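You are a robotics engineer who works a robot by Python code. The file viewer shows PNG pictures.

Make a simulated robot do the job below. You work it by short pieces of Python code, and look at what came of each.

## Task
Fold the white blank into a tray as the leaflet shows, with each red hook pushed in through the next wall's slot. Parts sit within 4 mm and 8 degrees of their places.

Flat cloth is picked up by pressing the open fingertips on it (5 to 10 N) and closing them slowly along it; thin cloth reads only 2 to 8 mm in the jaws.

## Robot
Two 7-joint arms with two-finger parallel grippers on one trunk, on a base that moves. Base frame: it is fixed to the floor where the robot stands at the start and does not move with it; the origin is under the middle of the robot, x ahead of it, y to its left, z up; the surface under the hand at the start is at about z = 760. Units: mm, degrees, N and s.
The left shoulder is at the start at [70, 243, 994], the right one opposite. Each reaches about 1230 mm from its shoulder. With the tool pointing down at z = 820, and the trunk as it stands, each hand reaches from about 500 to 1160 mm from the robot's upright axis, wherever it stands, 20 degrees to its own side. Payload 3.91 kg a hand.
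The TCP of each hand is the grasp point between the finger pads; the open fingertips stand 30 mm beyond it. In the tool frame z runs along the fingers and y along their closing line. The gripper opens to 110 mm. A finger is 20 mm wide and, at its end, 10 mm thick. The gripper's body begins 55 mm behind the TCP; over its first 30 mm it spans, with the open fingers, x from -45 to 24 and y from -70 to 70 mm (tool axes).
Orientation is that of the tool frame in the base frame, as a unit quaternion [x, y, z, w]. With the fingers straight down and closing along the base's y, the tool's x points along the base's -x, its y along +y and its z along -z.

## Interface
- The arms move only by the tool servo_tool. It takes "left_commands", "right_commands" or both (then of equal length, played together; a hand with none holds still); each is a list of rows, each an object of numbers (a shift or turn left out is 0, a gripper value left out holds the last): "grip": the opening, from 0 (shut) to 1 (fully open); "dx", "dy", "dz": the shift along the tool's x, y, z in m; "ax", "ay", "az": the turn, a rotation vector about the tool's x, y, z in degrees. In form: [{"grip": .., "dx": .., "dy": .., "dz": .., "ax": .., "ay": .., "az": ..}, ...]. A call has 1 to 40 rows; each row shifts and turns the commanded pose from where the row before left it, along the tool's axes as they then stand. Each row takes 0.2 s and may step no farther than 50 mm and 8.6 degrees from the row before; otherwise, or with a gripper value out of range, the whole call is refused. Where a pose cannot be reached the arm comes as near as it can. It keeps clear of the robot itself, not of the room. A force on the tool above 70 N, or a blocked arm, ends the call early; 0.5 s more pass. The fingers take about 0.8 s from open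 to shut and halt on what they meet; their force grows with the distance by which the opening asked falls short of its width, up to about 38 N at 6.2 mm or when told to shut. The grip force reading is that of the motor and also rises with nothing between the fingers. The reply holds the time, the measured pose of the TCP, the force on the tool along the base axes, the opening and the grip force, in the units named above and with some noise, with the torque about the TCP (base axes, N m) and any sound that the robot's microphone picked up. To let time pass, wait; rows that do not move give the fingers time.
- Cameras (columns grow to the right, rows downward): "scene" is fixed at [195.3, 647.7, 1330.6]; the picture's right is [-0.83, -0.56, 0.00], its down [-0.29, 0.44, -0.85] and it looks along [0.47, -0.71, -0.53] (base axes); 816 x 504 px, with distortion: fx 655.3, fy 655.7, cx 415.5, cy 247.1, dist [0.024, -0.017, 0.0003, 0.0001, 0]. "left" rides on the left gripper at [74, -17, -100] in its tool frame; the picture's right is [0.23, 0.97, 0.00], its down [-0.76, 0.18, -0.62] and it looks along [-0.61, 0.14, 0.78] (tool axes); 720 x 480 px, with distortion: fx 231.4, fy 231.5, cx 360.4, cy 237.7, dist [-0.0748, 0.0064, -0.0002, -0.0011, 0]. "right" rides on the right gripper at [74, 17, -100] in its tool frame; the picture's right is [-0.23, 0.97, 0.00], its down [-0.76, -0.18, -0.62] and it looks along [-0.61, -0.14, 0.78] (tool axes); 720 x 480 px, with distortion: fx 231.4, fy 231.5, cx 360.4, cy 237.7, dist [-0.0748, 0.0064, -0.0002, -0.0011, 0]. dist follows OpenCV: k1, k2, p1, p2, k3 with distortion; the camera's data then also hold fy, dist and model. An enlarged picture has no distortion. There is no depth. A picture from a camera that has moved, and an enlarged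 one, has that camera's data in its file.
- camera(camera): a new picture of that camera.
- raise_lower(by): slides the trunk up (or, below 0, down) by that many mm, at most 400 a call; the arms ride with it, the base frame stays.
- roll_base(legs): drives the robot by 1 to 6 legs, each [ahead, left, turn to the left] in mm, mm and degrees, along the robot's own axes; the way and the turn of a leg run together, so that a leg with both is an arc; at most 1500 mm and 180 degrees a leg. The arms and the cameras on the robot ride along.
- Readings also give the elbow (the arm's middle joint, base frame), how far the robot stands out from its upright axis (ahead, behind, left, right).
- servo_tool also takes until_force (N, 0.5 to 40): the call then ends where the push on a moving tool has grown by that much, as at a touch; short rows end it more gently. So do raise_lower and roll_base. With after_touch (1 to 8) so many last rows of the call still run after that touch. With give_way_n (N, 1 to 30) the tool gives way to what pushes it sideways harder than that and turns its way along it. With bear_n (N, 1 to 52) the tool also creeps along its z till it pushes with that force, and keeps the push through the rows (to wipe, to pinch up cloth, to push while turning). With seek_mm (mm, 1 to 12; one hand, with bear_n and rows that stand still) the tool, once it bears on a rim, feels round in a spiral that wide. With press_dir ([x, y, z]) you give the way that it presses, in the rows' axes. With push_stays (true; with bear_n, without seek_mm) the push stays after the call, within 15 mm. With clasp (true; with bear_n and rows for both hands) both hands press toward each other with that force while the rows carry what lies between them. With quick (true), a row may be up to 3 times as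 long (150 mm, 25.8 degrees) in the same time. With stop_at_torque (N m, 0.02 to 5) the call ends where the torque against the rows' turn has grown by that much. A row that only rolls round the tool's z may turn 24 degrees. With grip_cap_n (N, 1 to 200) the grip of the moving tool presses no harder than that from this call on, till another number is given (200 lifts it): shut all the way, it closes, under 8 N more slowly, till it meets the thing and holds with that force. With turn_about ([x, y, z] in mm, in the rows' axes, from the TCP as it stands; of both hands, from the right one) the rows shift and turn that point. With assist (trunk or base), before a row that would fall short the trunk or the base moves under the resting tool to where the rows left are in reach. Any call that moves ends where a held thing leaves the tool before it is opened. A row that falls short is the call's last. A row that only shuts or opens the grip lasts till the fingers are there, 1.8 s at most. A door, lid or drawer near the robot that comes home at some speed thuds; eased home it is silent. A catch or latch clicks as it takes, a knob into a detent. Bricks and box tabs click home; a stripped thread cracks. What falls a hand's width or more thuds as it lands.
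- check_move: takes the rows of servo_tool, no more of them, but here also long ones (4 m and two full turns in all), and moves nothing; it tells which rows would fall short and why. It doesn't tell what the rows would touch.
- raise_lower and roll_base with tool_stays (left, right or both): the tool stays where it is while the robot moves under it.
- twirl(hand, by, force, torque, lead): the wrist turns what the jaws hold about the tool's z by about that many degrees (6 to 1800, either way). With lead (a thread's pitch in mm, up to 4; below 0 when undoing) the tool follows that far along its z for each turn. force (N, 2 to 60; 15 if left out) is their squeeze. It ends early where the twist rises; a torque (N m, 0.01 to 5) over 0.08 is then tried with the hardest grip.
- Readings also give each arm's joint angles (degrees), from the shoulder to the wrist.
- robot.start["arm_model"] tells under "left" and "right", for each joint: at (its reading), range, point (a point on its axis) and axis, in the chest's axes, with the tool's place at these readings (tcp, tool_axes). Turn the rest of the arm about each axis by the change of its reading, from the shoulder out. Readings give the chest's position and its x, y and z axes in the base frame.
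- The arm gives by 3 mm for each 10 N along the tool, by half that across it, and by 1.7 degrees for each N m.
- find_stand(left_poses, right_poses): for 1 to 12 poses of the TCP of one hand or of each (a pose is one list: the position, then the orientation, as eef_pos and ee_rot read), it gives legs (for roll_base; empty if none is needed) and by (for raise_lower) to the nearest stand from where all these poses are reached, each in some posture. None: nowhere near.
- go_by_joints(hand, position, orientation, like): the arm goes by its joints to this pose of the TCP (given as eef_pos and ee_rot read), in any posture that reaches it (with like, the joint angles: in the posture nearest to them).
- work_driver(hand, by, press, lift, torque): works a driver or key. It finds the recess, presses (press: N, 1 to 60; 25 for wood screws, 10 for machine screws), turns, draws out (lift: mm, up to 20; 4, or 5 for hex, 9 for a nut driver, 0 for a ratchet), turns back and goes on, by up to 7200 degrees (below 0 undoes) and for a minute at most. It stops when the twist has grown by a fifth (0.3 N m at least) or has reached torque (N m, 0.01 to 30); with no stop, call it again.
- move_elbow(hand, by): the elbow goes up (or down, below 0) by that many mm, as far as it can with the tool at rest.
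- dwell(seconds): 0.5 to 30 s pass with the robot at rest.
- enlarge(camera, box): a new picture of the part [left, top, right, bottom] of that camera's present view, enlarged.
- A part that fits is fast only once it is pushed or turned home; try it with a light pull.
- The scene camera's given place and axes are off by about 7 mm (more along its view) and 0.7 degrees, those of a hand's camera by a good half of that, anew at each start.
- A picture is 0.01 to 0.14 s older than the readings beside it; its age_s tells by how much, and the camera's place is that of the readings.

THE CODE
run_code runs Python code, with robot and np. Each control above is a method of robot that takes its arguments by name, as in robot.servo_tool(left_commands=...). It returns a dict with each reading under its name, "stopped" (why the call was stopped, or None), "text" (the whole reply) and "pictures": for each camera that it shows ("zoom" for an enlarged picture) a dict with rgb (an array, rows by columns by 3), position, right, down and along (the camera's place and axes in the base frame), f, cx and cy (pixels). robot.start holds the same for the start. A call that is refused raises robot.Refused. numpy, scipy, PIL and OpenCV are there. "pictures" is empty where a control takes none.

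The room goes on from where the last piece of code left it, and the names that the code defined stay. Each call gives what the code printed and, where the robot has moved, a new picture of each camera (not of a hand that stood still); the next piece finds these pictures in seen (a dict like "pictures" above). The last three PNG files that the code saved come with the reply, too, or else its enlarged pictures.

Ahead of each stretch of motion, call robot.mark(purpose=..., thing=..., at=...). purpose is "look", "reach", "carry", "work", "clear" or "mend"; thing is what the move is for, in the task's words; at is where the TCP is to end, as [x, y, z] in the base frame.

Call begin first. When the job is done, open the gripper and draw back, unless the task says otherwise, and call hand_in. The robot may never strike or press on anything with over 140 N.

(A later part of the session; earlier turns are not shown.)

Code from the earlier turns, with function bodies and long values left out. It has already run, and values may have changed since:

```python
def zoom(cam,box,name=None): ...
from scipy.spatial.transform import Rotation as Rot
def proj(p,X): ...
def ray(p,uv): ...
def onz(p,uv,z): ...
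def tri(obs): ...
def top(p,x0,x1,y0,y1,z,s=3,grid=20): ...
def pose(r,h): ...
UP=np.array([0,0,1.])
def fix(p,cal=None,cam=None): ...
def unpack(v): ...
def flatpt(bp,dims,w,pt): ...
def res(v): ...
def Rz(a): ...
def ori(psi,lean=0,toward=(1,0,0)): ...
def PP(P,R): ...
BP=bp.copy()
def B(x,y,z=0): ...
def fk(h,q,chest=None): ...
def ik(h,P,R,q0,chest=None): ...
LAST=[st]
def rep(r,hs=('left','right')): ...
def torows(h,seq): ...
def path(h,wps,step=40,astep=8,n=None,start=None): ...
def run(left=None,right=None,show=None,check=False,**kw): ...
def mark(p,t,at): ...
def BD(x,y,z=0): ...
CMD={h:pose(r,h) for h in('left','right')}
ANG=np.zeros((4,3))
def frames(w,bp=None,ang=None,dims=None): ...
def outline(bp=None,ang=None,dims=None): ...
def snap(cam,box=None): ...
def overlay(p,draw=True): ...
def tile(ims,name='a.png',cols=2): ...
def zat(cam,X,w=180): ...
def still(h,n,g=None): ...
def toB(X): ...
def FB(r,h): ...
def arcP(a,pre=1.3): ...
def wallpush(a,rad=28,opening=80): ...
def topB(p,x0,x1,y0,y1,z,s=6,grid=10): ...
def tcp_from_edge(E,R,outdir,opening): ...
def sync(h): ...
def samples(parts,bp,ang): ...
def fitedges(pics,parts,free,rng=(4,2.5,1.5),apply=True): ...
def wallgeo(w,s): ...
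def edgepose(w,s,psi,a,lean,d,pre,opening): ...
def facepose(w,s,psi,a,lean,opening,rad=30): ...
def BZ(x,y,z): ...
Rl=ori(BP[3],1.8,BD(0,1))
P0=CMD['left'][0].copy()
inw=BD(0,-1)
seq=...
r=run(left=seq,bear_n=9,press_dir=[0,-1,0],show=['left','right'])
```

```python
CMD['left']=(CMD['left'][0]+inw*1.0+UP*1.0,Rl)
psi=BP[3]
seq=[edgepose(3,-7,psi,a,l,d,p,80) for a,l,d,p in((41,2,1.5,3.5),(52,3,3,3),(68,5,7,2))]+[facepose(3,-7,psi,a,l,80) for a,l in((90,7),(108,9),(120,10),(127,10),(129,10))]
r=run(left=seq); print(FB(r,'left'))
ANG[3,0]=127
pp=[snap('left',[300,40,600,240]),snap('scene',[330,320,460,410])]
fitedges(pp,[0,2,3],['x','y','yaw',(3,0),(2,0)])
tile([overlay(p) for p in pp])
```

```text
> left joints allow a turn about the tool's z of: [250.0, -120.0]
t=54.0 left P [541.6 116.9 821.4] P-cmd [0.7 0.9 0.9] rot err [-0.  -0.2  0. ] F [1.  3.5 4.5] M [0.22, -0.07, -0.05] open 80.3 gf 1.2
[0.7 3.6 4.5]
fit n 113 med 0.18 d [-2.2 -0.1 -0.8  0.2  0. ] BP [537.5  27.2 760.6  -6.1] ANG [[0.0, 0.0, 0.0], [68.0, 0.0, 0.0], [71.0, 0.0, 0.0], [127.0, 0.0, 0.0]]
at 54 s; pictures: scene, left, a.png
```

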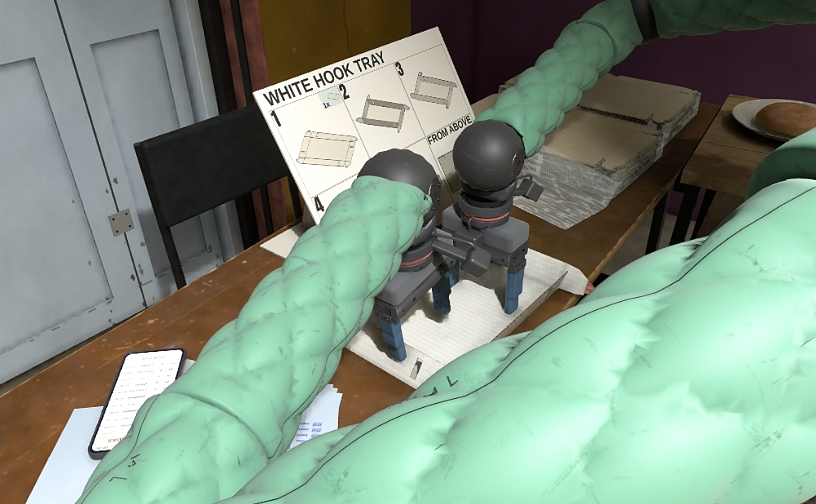

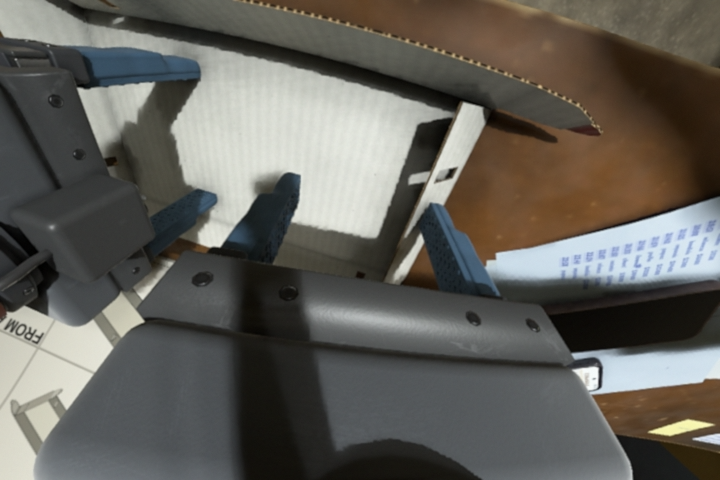

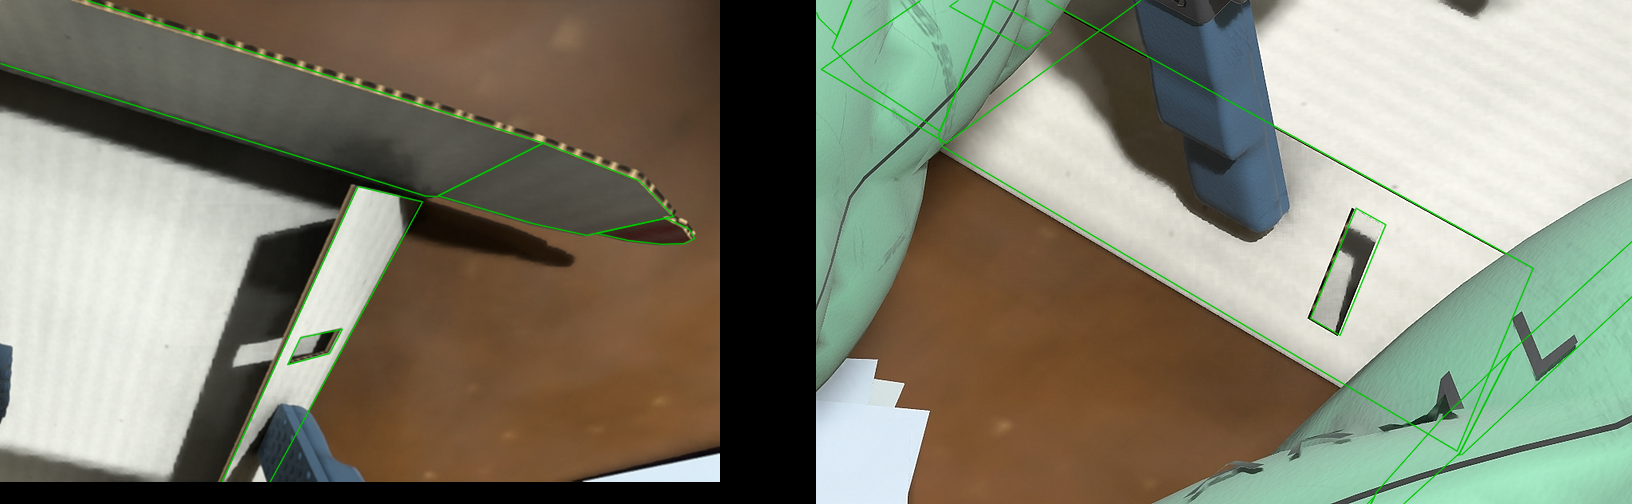

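```python
mark('clear','left wall of the blank',B(-5,112,82))
seq=[facepose(3,-7,psi,a,l,80,rad) for a,l,rad in((115,9,32),(95,6,35),(76,3,39),(70,0,48))]
r=run(left=seq)
BP[3]=-5.7; BP[0]=538.2
Rl=ori(BP[3]-90,1.8,BD(1,0))
mark('reach','far wall of the blank',BZ(84,75,792))
r=run(left=path('left',[(B(10,104,82),ori(BP[3]-16)),(B(70,78,70),ori(BP[3]-82)),(BZ(83,75,806),Rl),(BZ(84,75,797),Rl)],step=25))
ANG[3,0]=69
pp=[snap('left',[200,0,500,200]),snap('left',[230,150,380,250]),snap('right',[60,0,330,180])]
fitedges(pp,[0,1,3],['x','y','yaw',(3,0)])
tile([overlay(p) for p in pp])
```

```text
> left joints allow a turn about the tool's z of: [250.0, -110.0]
t=55.8 left P [540.8 144.9 832.6] P-cmd [-2.9 -0.4 -2.3] rot err [-0.2 -0.1 -0.2] F [-0.1 -0.2  0.1] M [0.01, 0.0, -0.01] open 80.2 gf 0.1
  > left joints allow a turn about the tool's z of: [150.0, -210.0]
t=59.2 left P [627.8  92.6 795. ] P-cmd [-1.4 -0.9 -2. ] rot err [0.  0.2 0. ] F [ 0.8  0.1 -0.3] M [0.0, 0.01, -0.02] open 80.2 gf 0.1
fit n 100 med 0.26 d [ 1.5  1.3 -0.  12.1] BP [539.7  28.5 760.6  -5.7] ANG [[0.0, 0.0, 0.0], [68.0, 0.0, 0.0], [71.0, 0.0, 0.0], [81.0, 0.0, 0.0]]
at 59 s; pictures: scene, left, a.png
```

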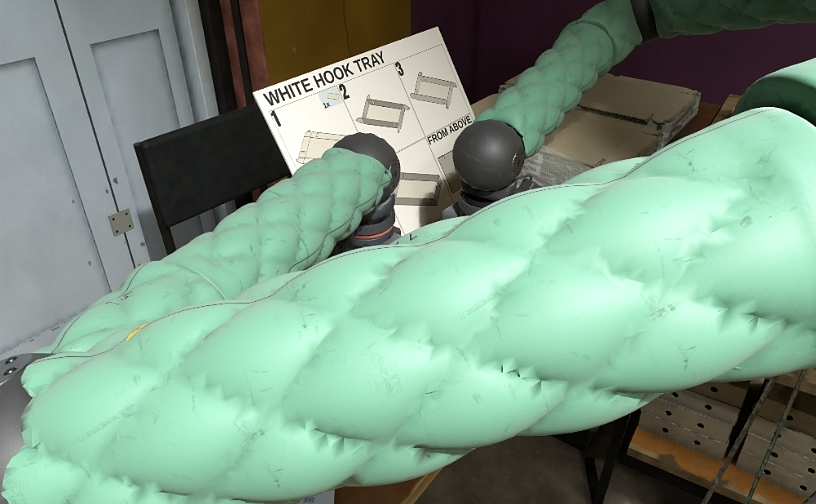

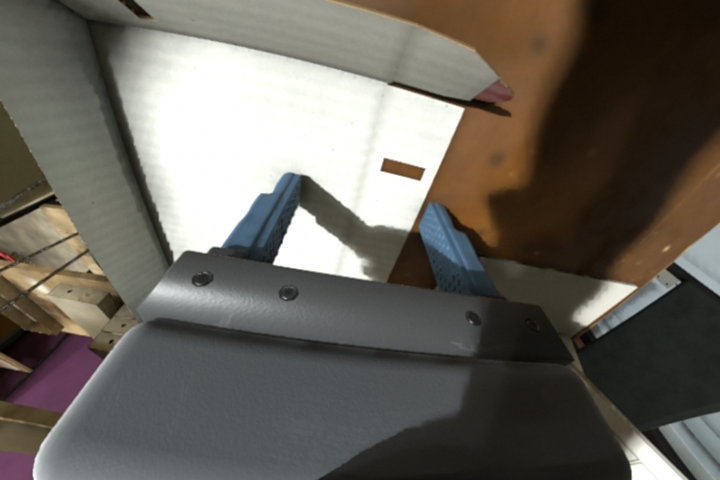

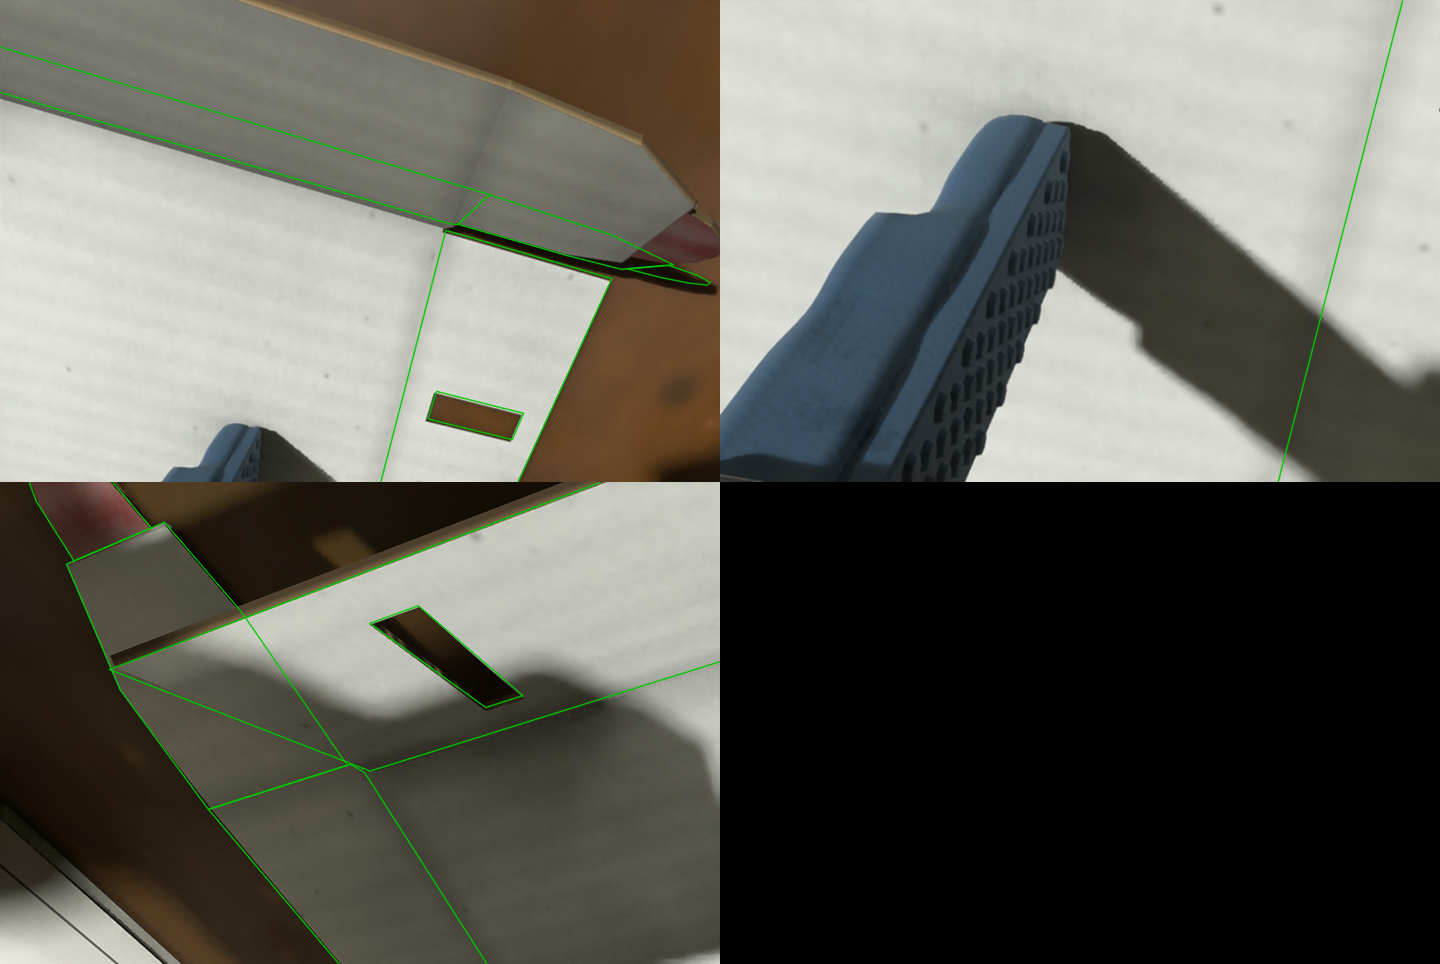

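```python
def angle_from(p,uv,w,j,pt,lo=-20,hi=135):
    best=[]
    for a in np.arange(lo,hi,.5):
        A=ANG.copy();A[w,j]=a; best.append((np.linalg.norm(proj(fix(p),pt(frames(w,ang=A)))-uv),a))
    return min(best)
e,a=angle_from(pp[0],(511,88),3,0,lambda f:f['Of']+f['u']*41.6,30);print(e,a);ANG[3,0]=a
CMD['left']=(CMD['left'][0]+[-1.4,-0.9,-2.0],Rl)
mark('work','far wall of the blank',BZ(73,75,790))
r=run(left=[(BZ(x,74,z),Rl,None) for x,z in((81,792.5),(80,790.6),(77.5,790.2),(75.5,790.2),(74,790.2),(73.5,790.2))],show=['left','right'])
print(toB(pose(r,'left')[0]),FB(r,'left'))
tile([overlay(snap('left',[370,180,490,260]),False),overlay(snap('left',[200,0,560,240]))])
```

```text
5.438005117361742 63.0
  > left joints allow a turn about the tool's z of: [150.0, -210.0]
t=60.7 left P [622.9  94.8 790.8] P-cmd [2.7 0.  0.6] rot err [-0.2 -0.6  0.3] F [10.8 -0.6  0.2] M [-0.03, -0.4, -0.04] open 81.4 gf 4.9
t=60.7 right P [530.9 -28.5 791.3] P-cmd [ 1.1  1.5 -0.8] rot err [ 0.  0. -0.] F [-3.9 -1.9 29.6] M [-0.07, 0.04, 0.09] open 89.9 gf 0.1
[76.2 74.3 30.2] [10.8  0.5  0.2]
at 61 s; pictures: scene, left, a.png
```

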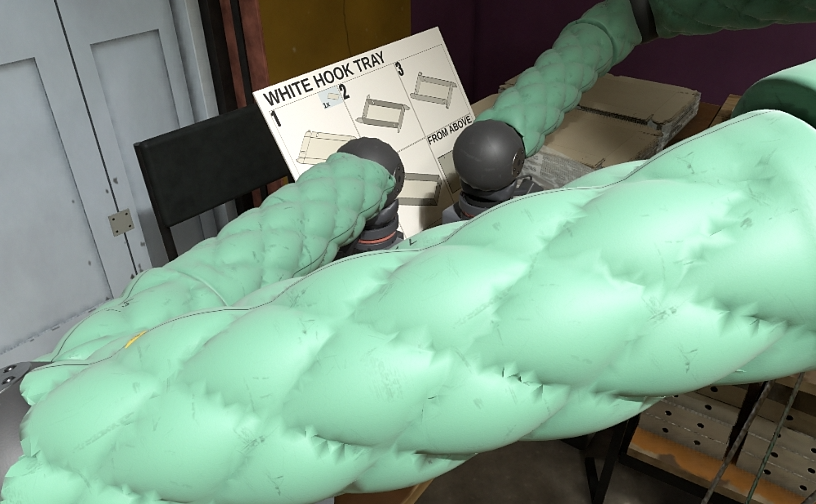

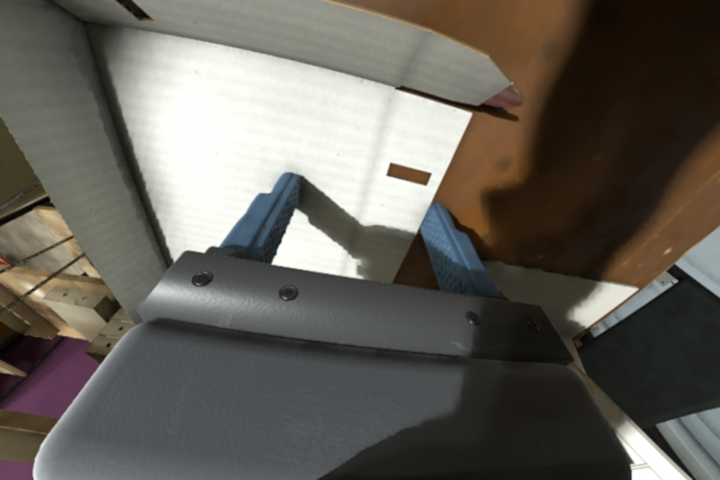

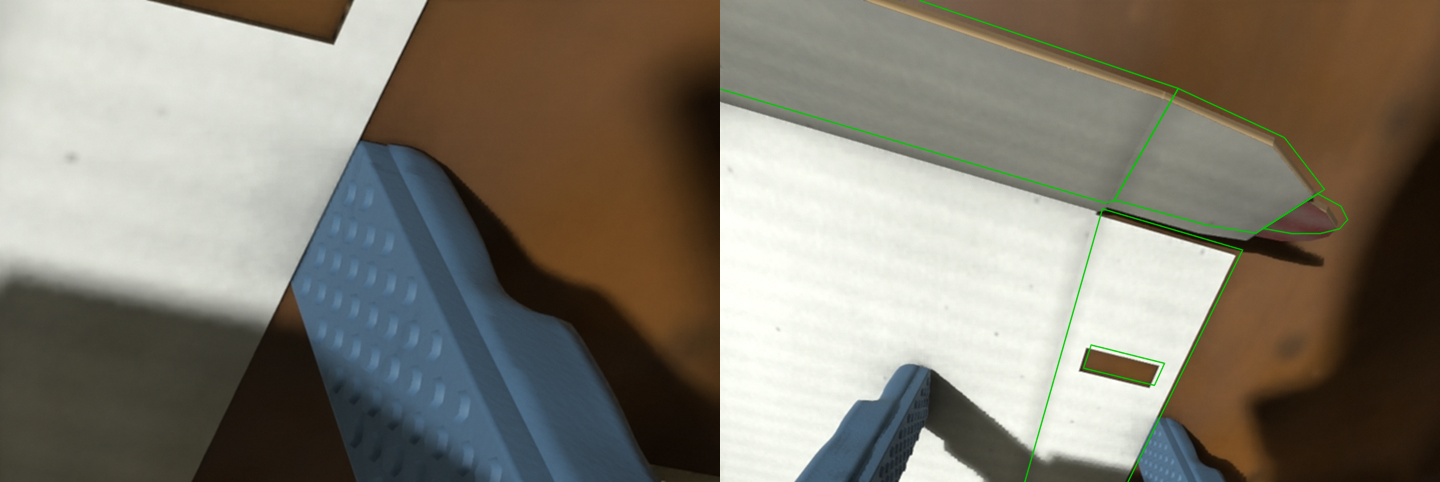

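```python
ANG[3,0]=65
P0=CMD['left'][0].copy(); inw=BD(-1,0)
seq=[(arcP(a,0),Rl,None) for a in (1,3,6,10,15,21,28,36)]
mark('work','far wall of the blank',B(76,75,48))
r=run(left=seq,bear_n=10,press_dir=[0,-1,0],show=['left','right'])
print(toB(pose(r,'left')[0]),FB(r,'left'))
ANG[0,0]=32
pp=[snap('left',[260,0,560,200]),snap('right',[40,0,310,180])]
fitedges(pp,[0,1,3],['x','y','yaw',(3,0),(0,0)])
tile([overlay(p) for p in pp])
```

```text
> left joints allow a turn about the tool's z of: [160.0, -200.0]
t=62.8 left P [604.5  96.2 815.2] P-cmd [-7.9  0.6  0.9] rot err [-0.2  0.1  0.3] F [-0.1  0.4 -0.8] M [0.01, -0.02, -0.01] open 79.9 gf 0.1
t=62.8 right P [530.6 -28.4 791.3] P-cmd [ 0.8  1.6 -0.8] rot err [0.1 0.1 0.2] F [-3.7 -2.  28.5] M [-0.06, 0.06, 0.14] open 89.9 gf 0.0
[57.8 73.8 54.6] [-0.1  0.4 -0.8]
fit n 121 med 0.25 d [ -1.4  -0.5   0.8  -3.7 -31. ] BP [538.3  28.  760.6  -4.9] ANG [[1.0, 0.0, 0.0], [68.0, 0.0, 0.0], [71.0, 0.0, 0.0], [61.0, 0.0, 0.0]]
at 63 s; pictures: scene, left, a.png
```

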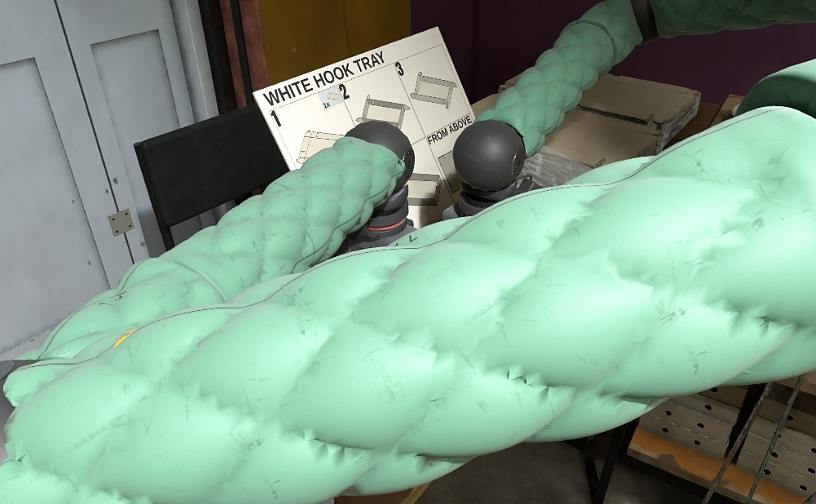

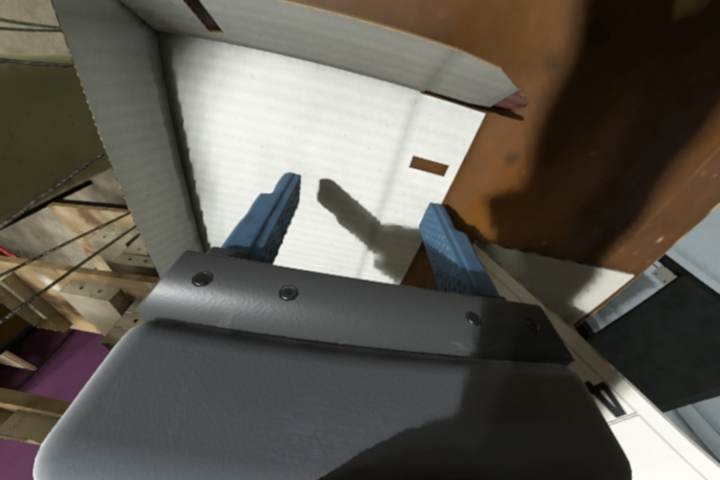

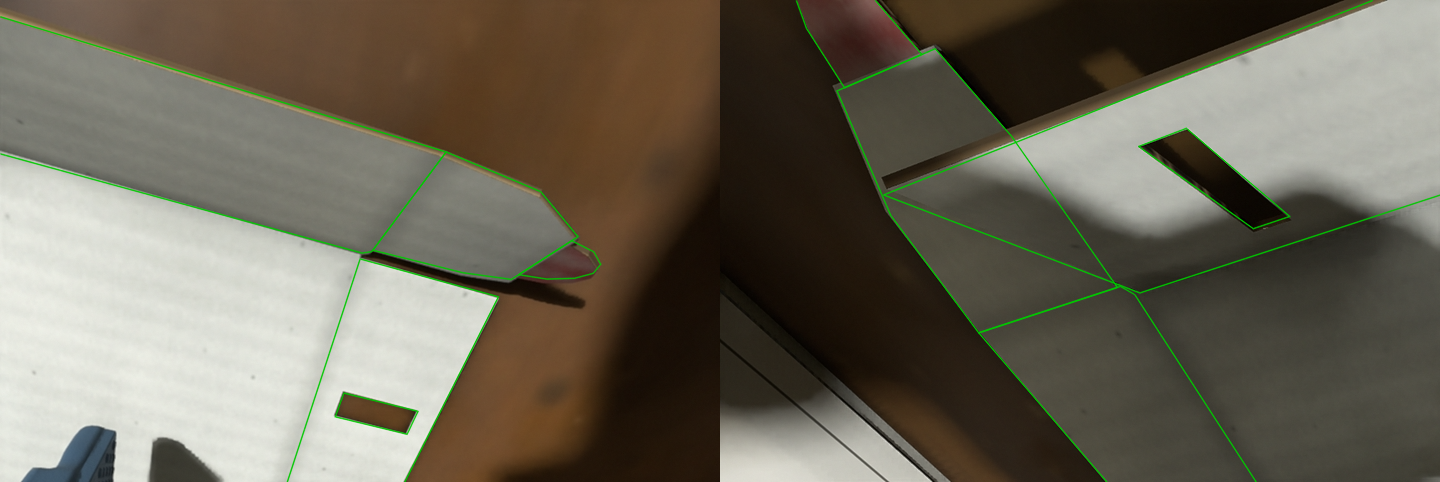

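```python
ANG[0,0]=0; ANG[3,0]=63
Rl=ori(BP[3]-90,1.9,BD(1,0))
mark('mend','far wall of the blank',BZ(74,72,789))
r=run(left=path('left',[(BZ(77,73,803),Rl),(BZ(81,72,794),Rl)],step=12)+[(BZ(x,72,z),Rl,None) for x,z in((81,790),(79.5,788.6),(77,788.6),(75,788.6),(73.8,788.6),(73.8,788.6))],show=['left','right'])
print(toB(pose(r,'left')[0]),FB(r,'left'))
tile([overlay(snap('left',[370,180,490,260]),False)])
```

```text
> left joints allow a turn about the tool's z of: [160.0, -210.0]
t=64.7 left P [623.5  92.7 790.4] P-cmd [ 5.5 -0.7  1.8] rot err [-0.3 -0.9 -0.2] F [ 9.7 -3.3  3.5] M [-0.04, -0.44, -0.16] open 81.3 gf 5.4
t=64.7 right P [530.7 -28.4 791.3] P-cmd [ 0.9  1.6 -0.8] rot err [0.2 0.1 0.2] F [-3.4 -1.3 28.9] M [-0.07, 0.05, 0.2] open 89.9 gf 0.1
[79.3 71.8 29.8] [ 9.9 -2.5  3.5]
at 65 s; pictures: scene, left, a.png
```

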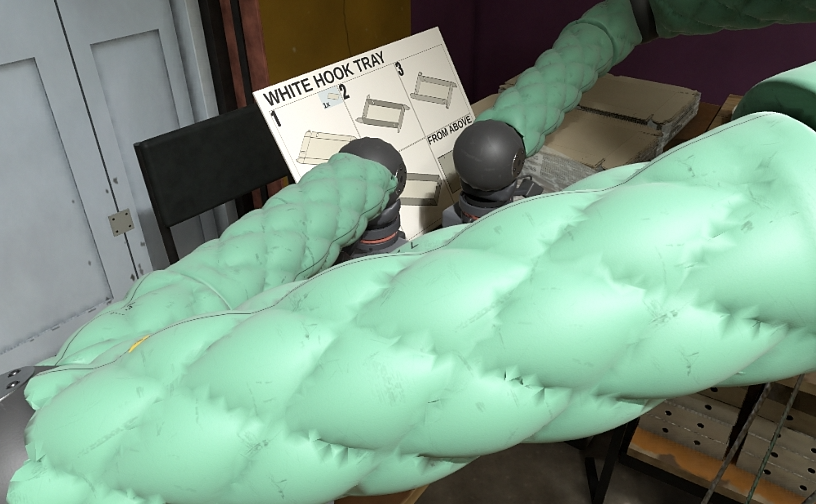

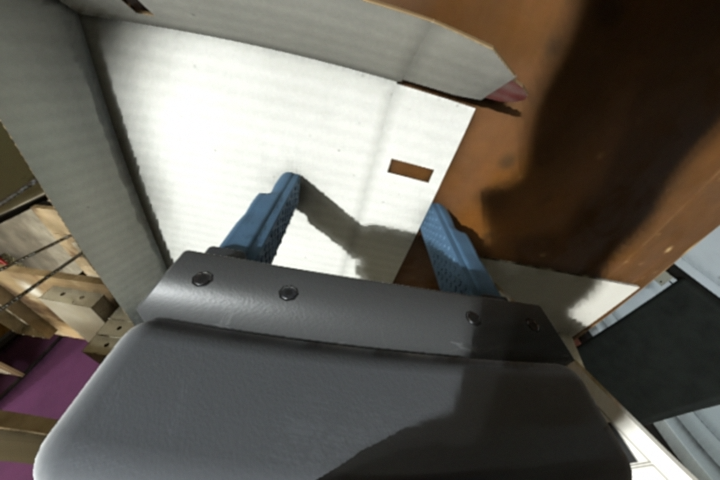

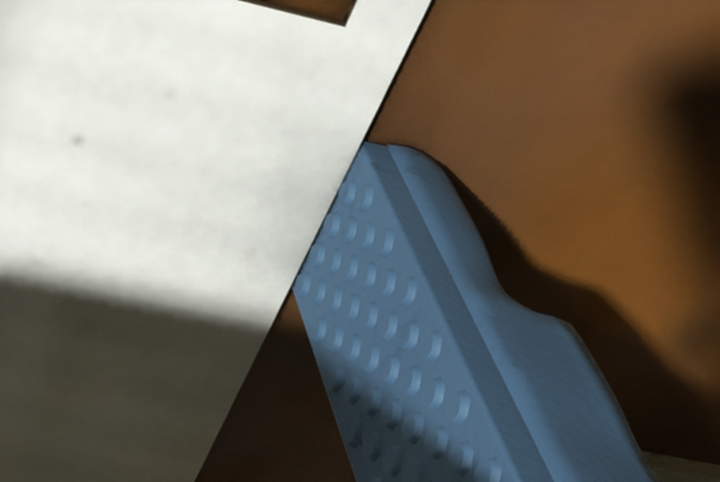

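```python
P0=CMD['left'][0].copy(); inw=BD(-1,0)
seq=[(arcP(a,0)+UP*1.5,Rl,None) for a in (1,6,13,21,29,37)]
mark('work','far wall of the blank',B(76,75,48))
r=run(left=seq,bear_n=9,press_dir=[0,-1,0],show=['left','right'])
print(toB(pose(r,'left')[0]),FB(r,'left'))
ANG[0,0]=33
pp=[snap('left',[260,0,560,200]),snap('right',[10,0,280,180])]
fitedges(pp,[0,1,3],['x','y','yaw',(0,0)])
tile([overlay(p) for p in pp])
```

```text
> left joints allow a turn about the tool's z of: [160.0, -200.0]
t=66.4 left P [615.7  93.  814. ] P-cmd [ 5.9 -1.1 -0.8] rot err [-0.2 -0.1  0. ] F [ 2.8  0.4 -1.1] M [0.02, -0.07, 0.03] open 80.2 gf 1.5
t=66.4 right P [530.3 -28.1 790.9] P-cmd [ 0.5  1.9 -1.2] rot err [ 0.1 -0.1  0.4] F [-5.6 -0.9 29.8] M [-0.08, 0.07, 0.36] open 89.9 gf 0.2
[71.5 71.4 53.4] [ 2.8  0.6 -1.1]
fit n 121 med 0.32 d [0.3 0.2 0.1 3.6] BP [538.6  28.2 760.6  -4.9] ANG [[37.0, 0.0, 0.0], [68.0, 0.0, 0.0], [71.0, 0.0, 0.0], [63.0, 0.0, 0.0]]
at 66 s; pictures: scene, left, a.png
```

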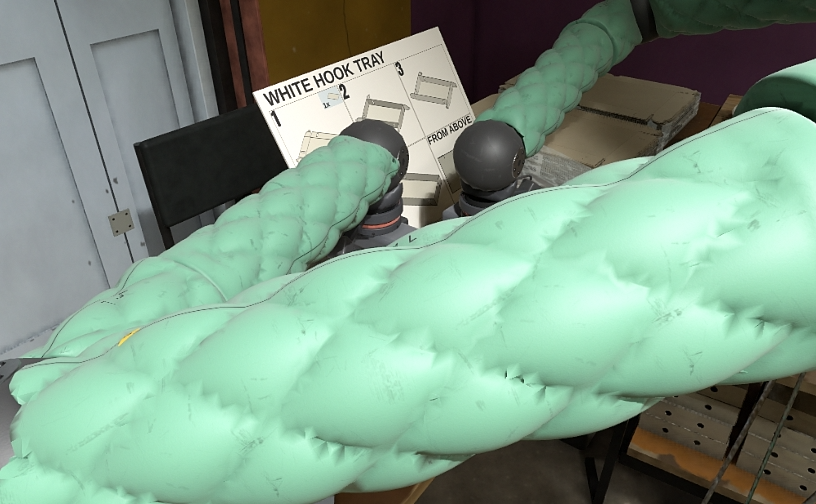

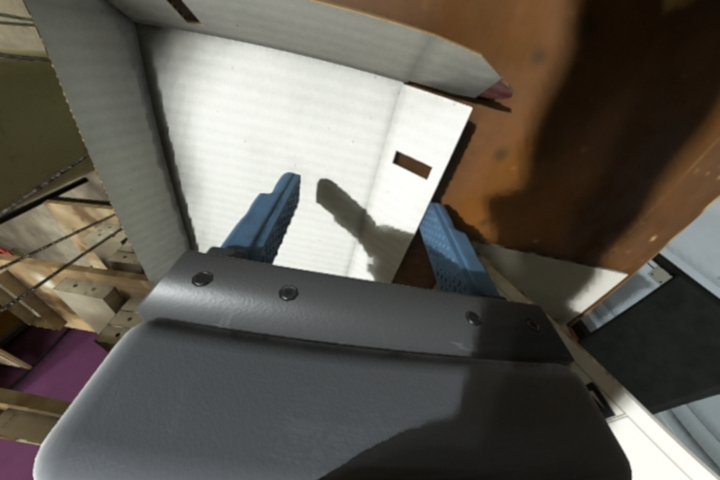

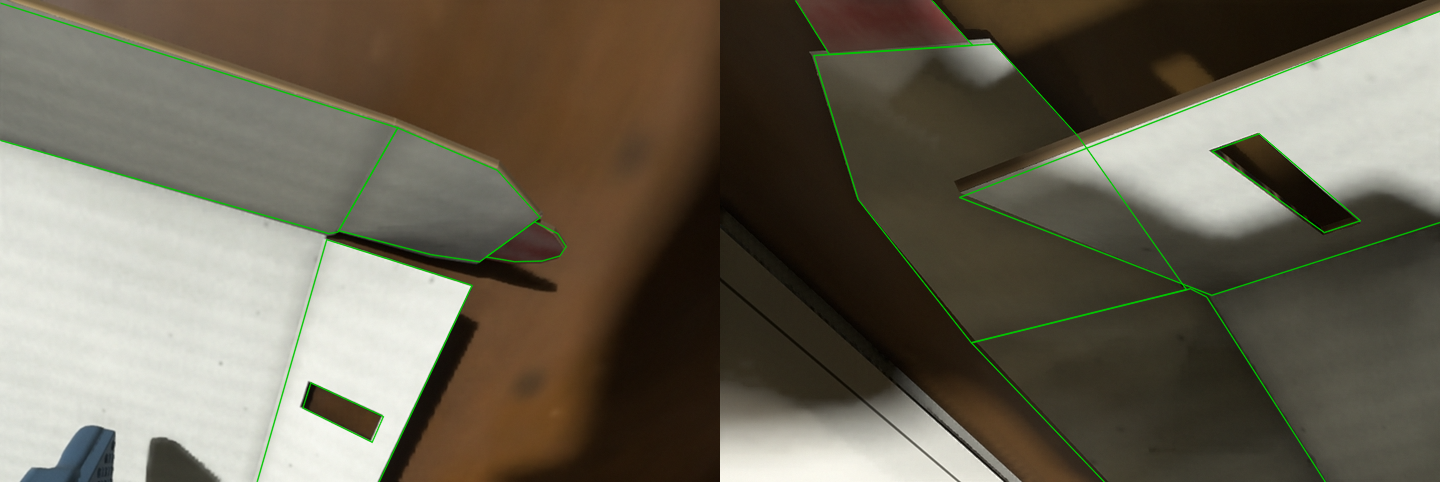

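```python
CMD['left']=(CMD['left'][0]+inw*1.3+UP*0.8,Rl)
psi=BP[3]-90; Rv=ori(psi)
mark('work','far wall of the blank',B(76.4,71.5,46))
seq=[edgepose(0,-71.5,psi,a,l,d,p,80) for a,l,d,p in((45,2,1.5,2.5),(57,2,4,2.5))]
seq+=[(B(x,71.5,z),Rv,g) for x,z,g in((61,59,66),(63,56,52),(68,52,38),(73,48,26),(76.4,46,16),(76.4,46,14))]
r=run(left=seq,grip_cap_n=20)
print(toB(pose(r,'left')[0]))
ANG[0,0]=81
pp=[snap('left',[260,40,500,200]),snap('right',[10,0,280,180])]
fitedges(pp,[0,1,3],['x','y','yaw',(0,0)])
tile([overlay(p) for p in pp]);print(toB(pose(r,'left')[0]))
```

```text
> left joints allow a turn about the tool's z of: [160.0, -210.0]
t=70.9 left P [622.5  94.4 807.5] P-cmd [1.7 1.5 0.9] rot err [-0.2  0.1  0.2] F [1.8 0.1 1.3] M [0.01, -0.04, 0.04] open 14.4 gf 1.2
[78.  73.1 46.9]
fit n 84 med 0.32 d [-0.1 -0.6  0.8 -2.1] BP [538.5  27.5 760.6  -4.1] ANG [[79.0, 0.0, 0.0], [68.0, 0.0, 0.0], [71.0, 0.0, 0.0], [63.0, 0.0, 0.0]]
[79.1 72.7 46.9]
at 71 s; pictures: scene, left, a.png
```

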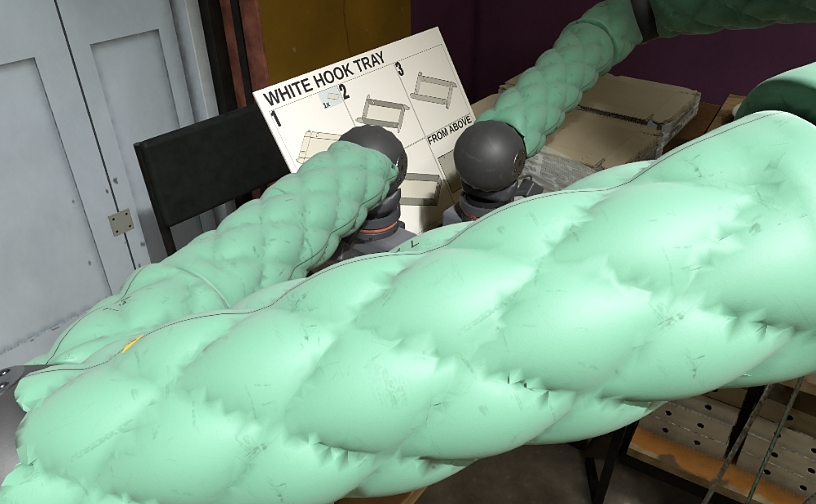

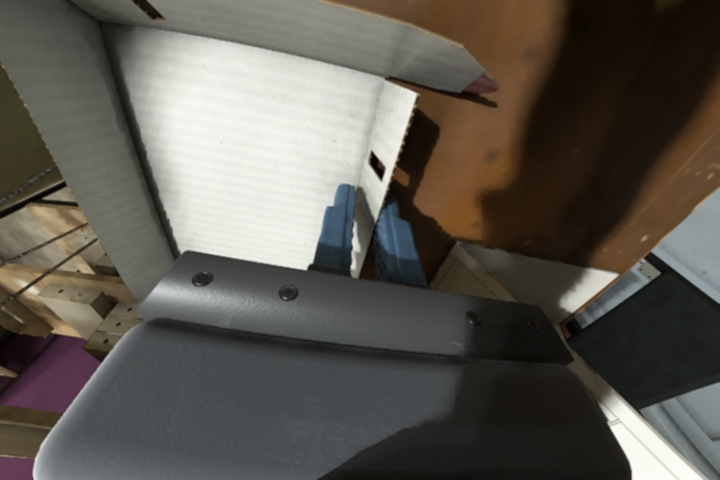

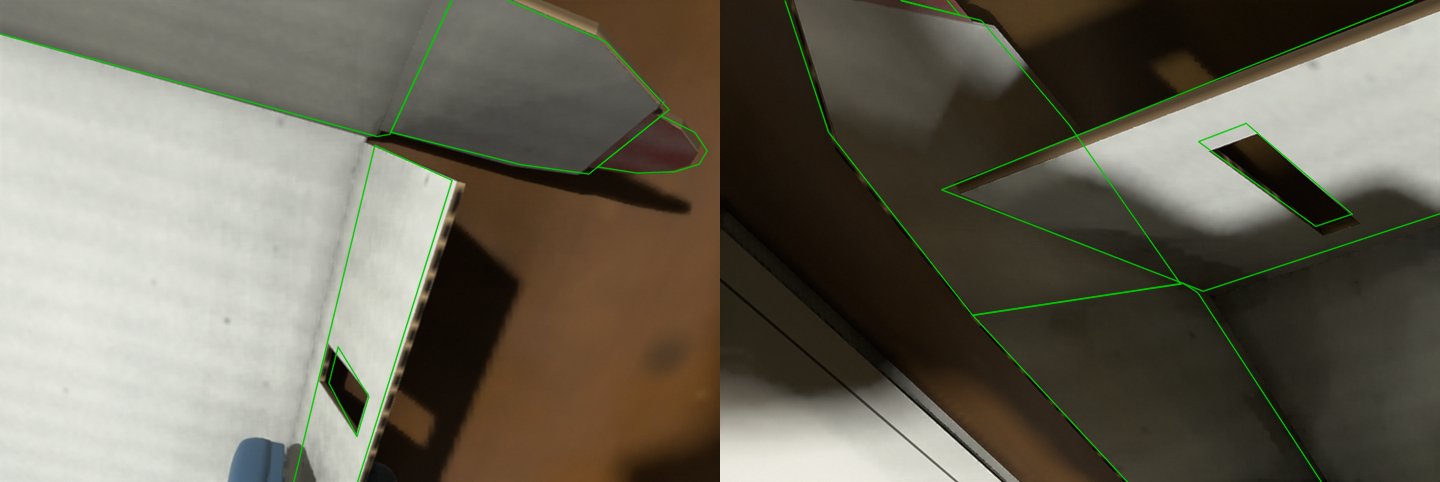

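```python
BP[:]=[538.2,28.2,760.6,-4.7]
Pl=CMD['left'][0]+BD(-3.0,0)
r=run(left=[(Pl,ori(BP[3]-90),0),(Pl,ori(BP[3]-90),0),(Pl,ori(BP[3]-90),0)],show=['left','right'])
print(toB(pose(r,'left')[0]))
ANG[0,0]=90
pp=[snap('left',[260,40,500,200]),snap('right',[10,0,280,180]),snap('right',[400,0,670,180]),snap('left',[0,0,240,160])]
fitedges(pp,[0,1,2,3],['x','y','yaw',(0,0),(1,0),(2,0),(3,0)],rng=(2,1.2))
tile([overlay(p) for p in pp]);print(toB(pose(r,'left')[0]))
```

```text
> left joints allow a turn about the tool's z of: [160.0, -210.0]
t=71.7 left P [617.8  93.4 807.4] P-cmd [0.  0.2 0.8] rot err [-0.3 -0.2 -0.1] F [-0.4 -2.5  3. ] M [-0.03, 0.09, -0.05] open 0.3 gf 37.6
t=71.7 right P [529.1 -27.8 791.2] P-cmd [-0.7  2.2 -0.9] rot err [0.2 0.1 1.1] F [-5.3  0.  27.6] M [-0.01, 0.04, 0.54] open 89.9 gf 0.0
[74.  71.5 46.8]
fit n 114 med 0.24 d [ 0.3 -0.1 -0.   3.4  1.9  1.3 -0. ] BP [538.5  28.1 760.6  -4.7] ANG [[93.0, 0.0, 0.0], [70.0, 0.0, 0.0], [72.0, 0.0, 0.0], [63.0, 0.0, 0.0]]
[73.7 71.6 46.8]
at 72 s; pictures: scene, left, a.png
```

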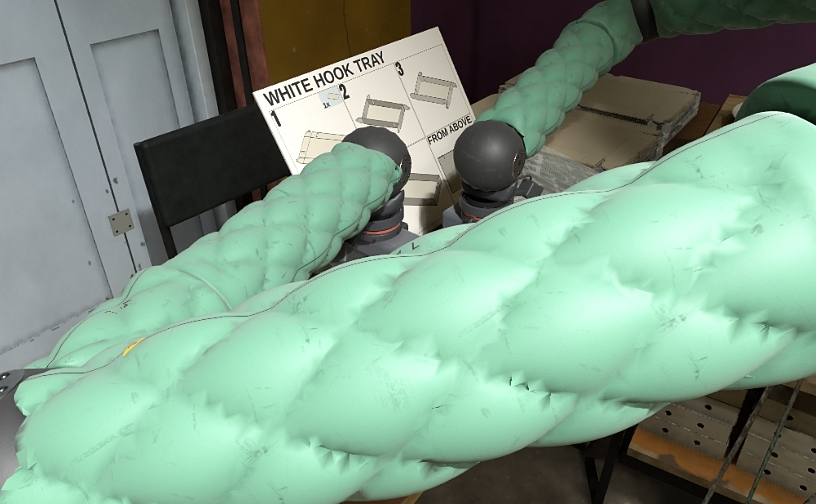

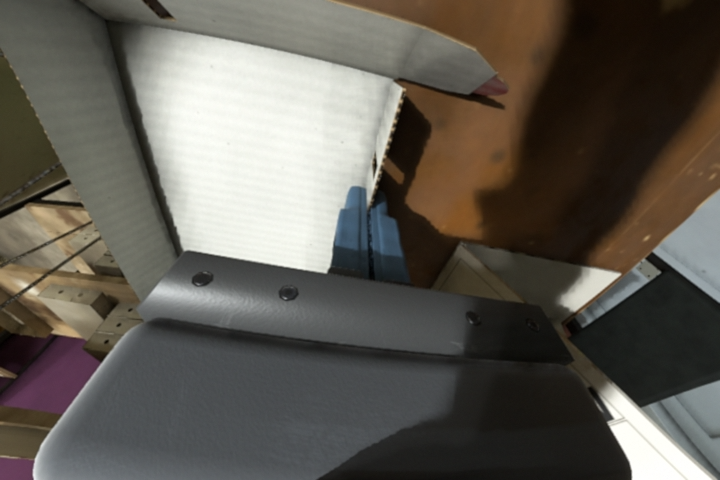

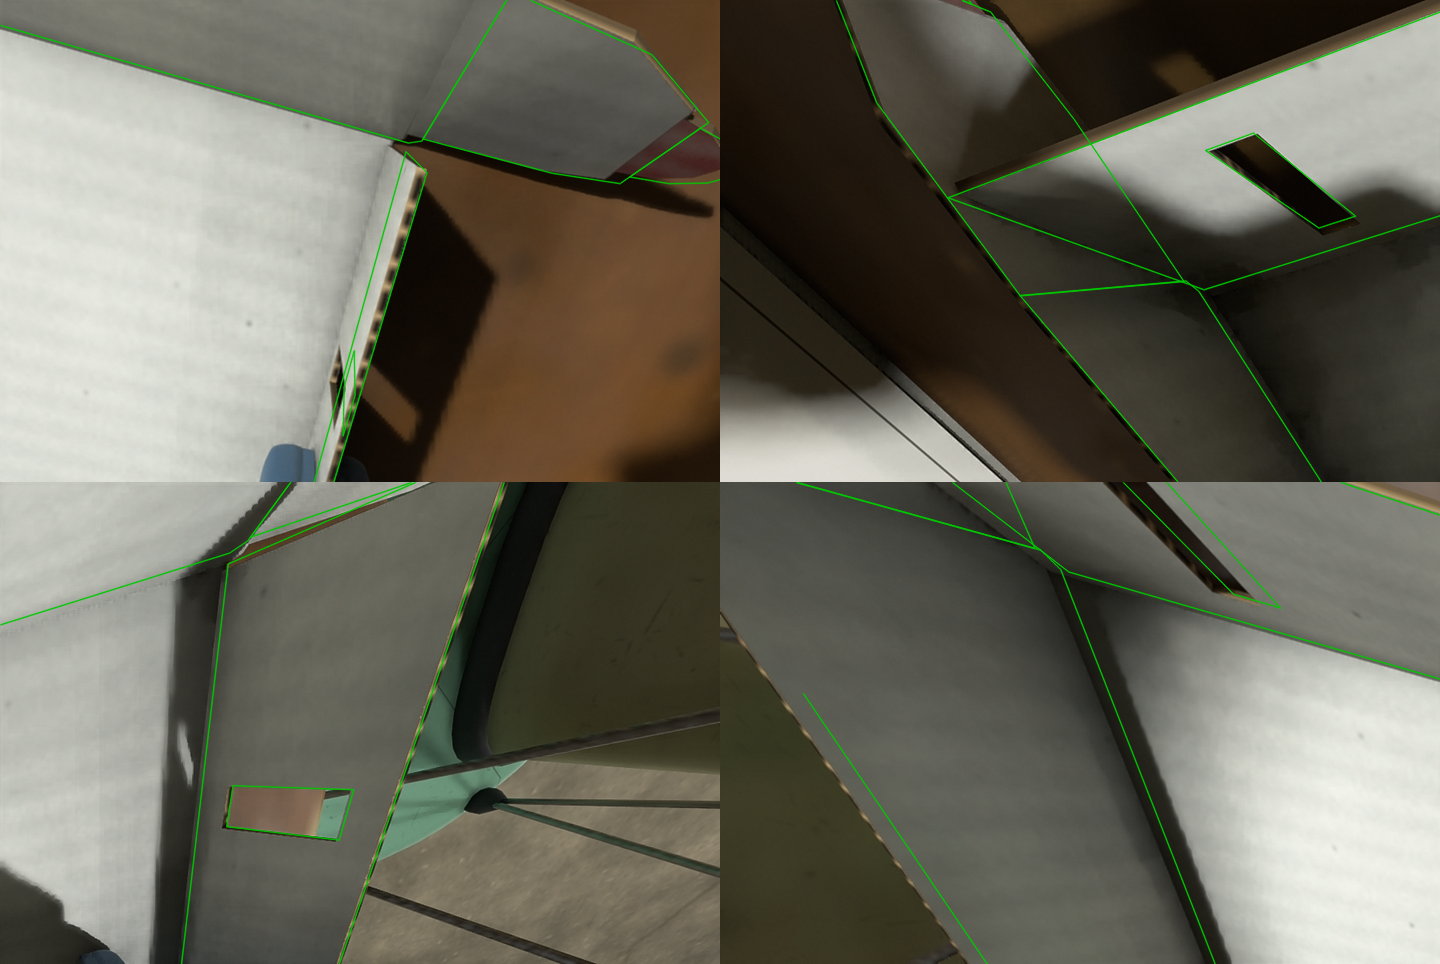

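```python
ANG[0,0]=90;ANG[1,0]=69;ANG[2,0]=70
def hookpose(w,flap,hook,r0,h=12,camside=-1,off=np.zeros(3)):
    A=ANG.copy();A[w,1]=flap;A[w,2]=hook;f=frames(w,ang=A)
    z=-f['u'];x=camside*f['th'];R=Rot.from_matrix(np.stack([x,np.cross(z,x),z],1))
    return f['Oh']+f['th']*(r0+10)+f['u']*(h+30)+off,R
Ph,Rh=hookpose(1,0,0,8,h=34)
CMD['right']=(pose(LAST[0],'right')[0]-UP*9+[1.5,0,0],CMD['right'][1])
seq=path('right',[(B(-5,-62,84),ori(BP[3]+94),14),(B(-95,-135,92),Rz(-15)*Rh),(Ph,Rh)],step=30)
tw=[hookpose(1,0,a,8)+(None,) for a in (0,40,80,128)]
run(right=seq+tw,check=True)
for p in tw[::3]:
    print(ik('right',p[0],p[1],np.array(LAST[0]['right_joint angles']),LAST[0]['chest position']))
```

```text
right hand would fall short: row 15 (row 15: joint 4 at its end (1 is at the shoulder); short by 34.0 mm and 7.0 degrees; another posture of the arm reaches the last pose; with assist the robot looks for a place from which the rows are in reach)
(array([  61.4,   57. , -100.6,  142.3,   51.1,  -61.4,  -85.4]), np.float64(0.0016146936002309814))
(array([ 62.5,  55.1, -98.5, 139.6,  54.8, -61.8,  41. ]), np.float64(0.001408918634801239))
at 72 s; pictures: scene
```

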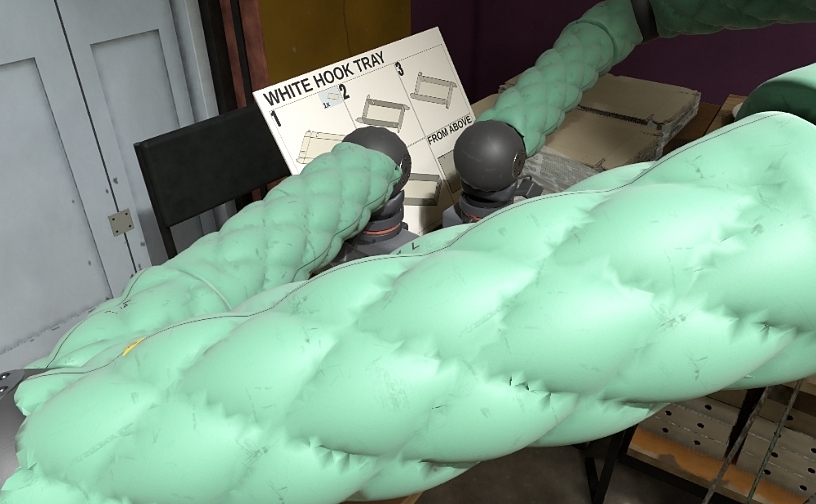

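```python
BP0=BP.copy(); BP[0]+=30; BP[3]=-4.7; BP[0]-=2
p=hookpose(2,0,0,8,h=45);q=np.array(LAST[0]['left_joint angles']);q[6]=150;print(ik('left',p[0],p[1],q,LAST[0]['chest position']))
Ph,Rh=hookpose(1,0,0,8,h=36)
seq=path('right',[(B(-30,-60,52),None),(B(-32,-66,84),ori(BP[3]+97),14),(B(-100,-138,90),Rz(-15)*Rh),(Ph,Rh)],step=32)
Pl,Rl=CMD['left']
sl_=[(Pl+[d,0,0],Rl,None) for d in(0,0,0,0,3,9,16,23,28,30)]
run(left=sl_,right=seq+[hookpose(1,0,a,8)+(None,) for a in (0,40,80,128)],check=True)
```

```text
(array([ 60.5,  65.1, -92.8, 142.1,  39. , -77.4, 168.3]), np.float64(0.001903291264903757))
every row is in reach
at 72 s; pictures: scene
```

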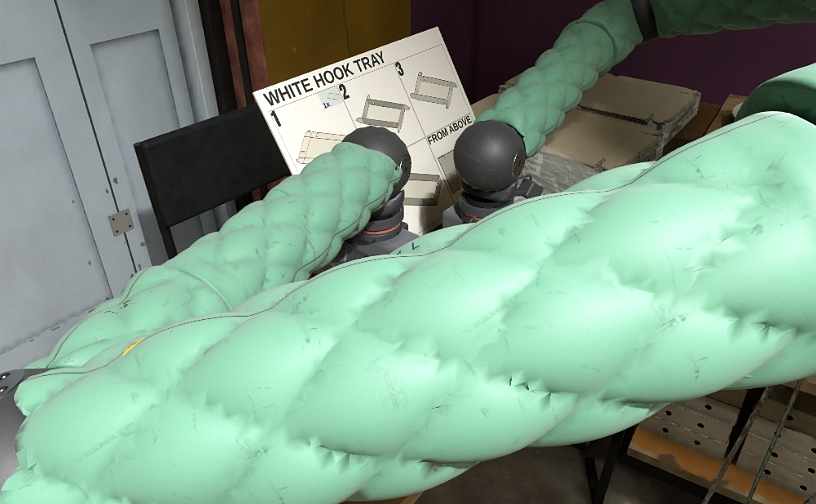

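```python
mark('reach','red hook of the right wall',Ph)
r=run(left=sl_,right=seq)
pp=[snap('right',[200,0,560,240]),snap('right',[290,130,440,230]),snap('left',[260,40,500,200]),snap('right',[0,0,360,240])]
fitedges(pp,[0,1,2,3],['x','y','yaw',(1,0)],rng=(3,2,1.2))
tile([overlay(p) for p in pp])
```

```text
> left joints allow a turn about the tool's z of: [150.0, -210.0]
  > right joints allow a turn about the tool's z of: [270.0, -110.0]
t=74.9 left P [646.6  93.3 807.1] P-cmd [-1.2  0.1  0.5] rot err [-0.3 -0.2 -0.1] F [-0.4  0.2  3.9] M [-0.11, 0.1, 0.01] open 0.1 gf 37.8
t=74.9 right P [ 420.2 -127.6  816.6] P-cmd [ 1.  -2.8 -5.6] rot err [-0.  -0.2 -0.2] F [ 0.9  0.3 -0.6] M [0.01, -0.01, 0.0] open 13.9 gf 0.0
fit n 239 med 0.27 d [ 0.8  2.4  0.  -0.9] BP [567.3  30.6 760.6  -4.7] ANG [[90.0, 0.0, 0.0], [68.0, 0.0, 0.0], [70.0, 0.0, 0.0], [63.0, 0.0, 0.0]]
at 75 s; pictures: scene, right, left, a.png
```

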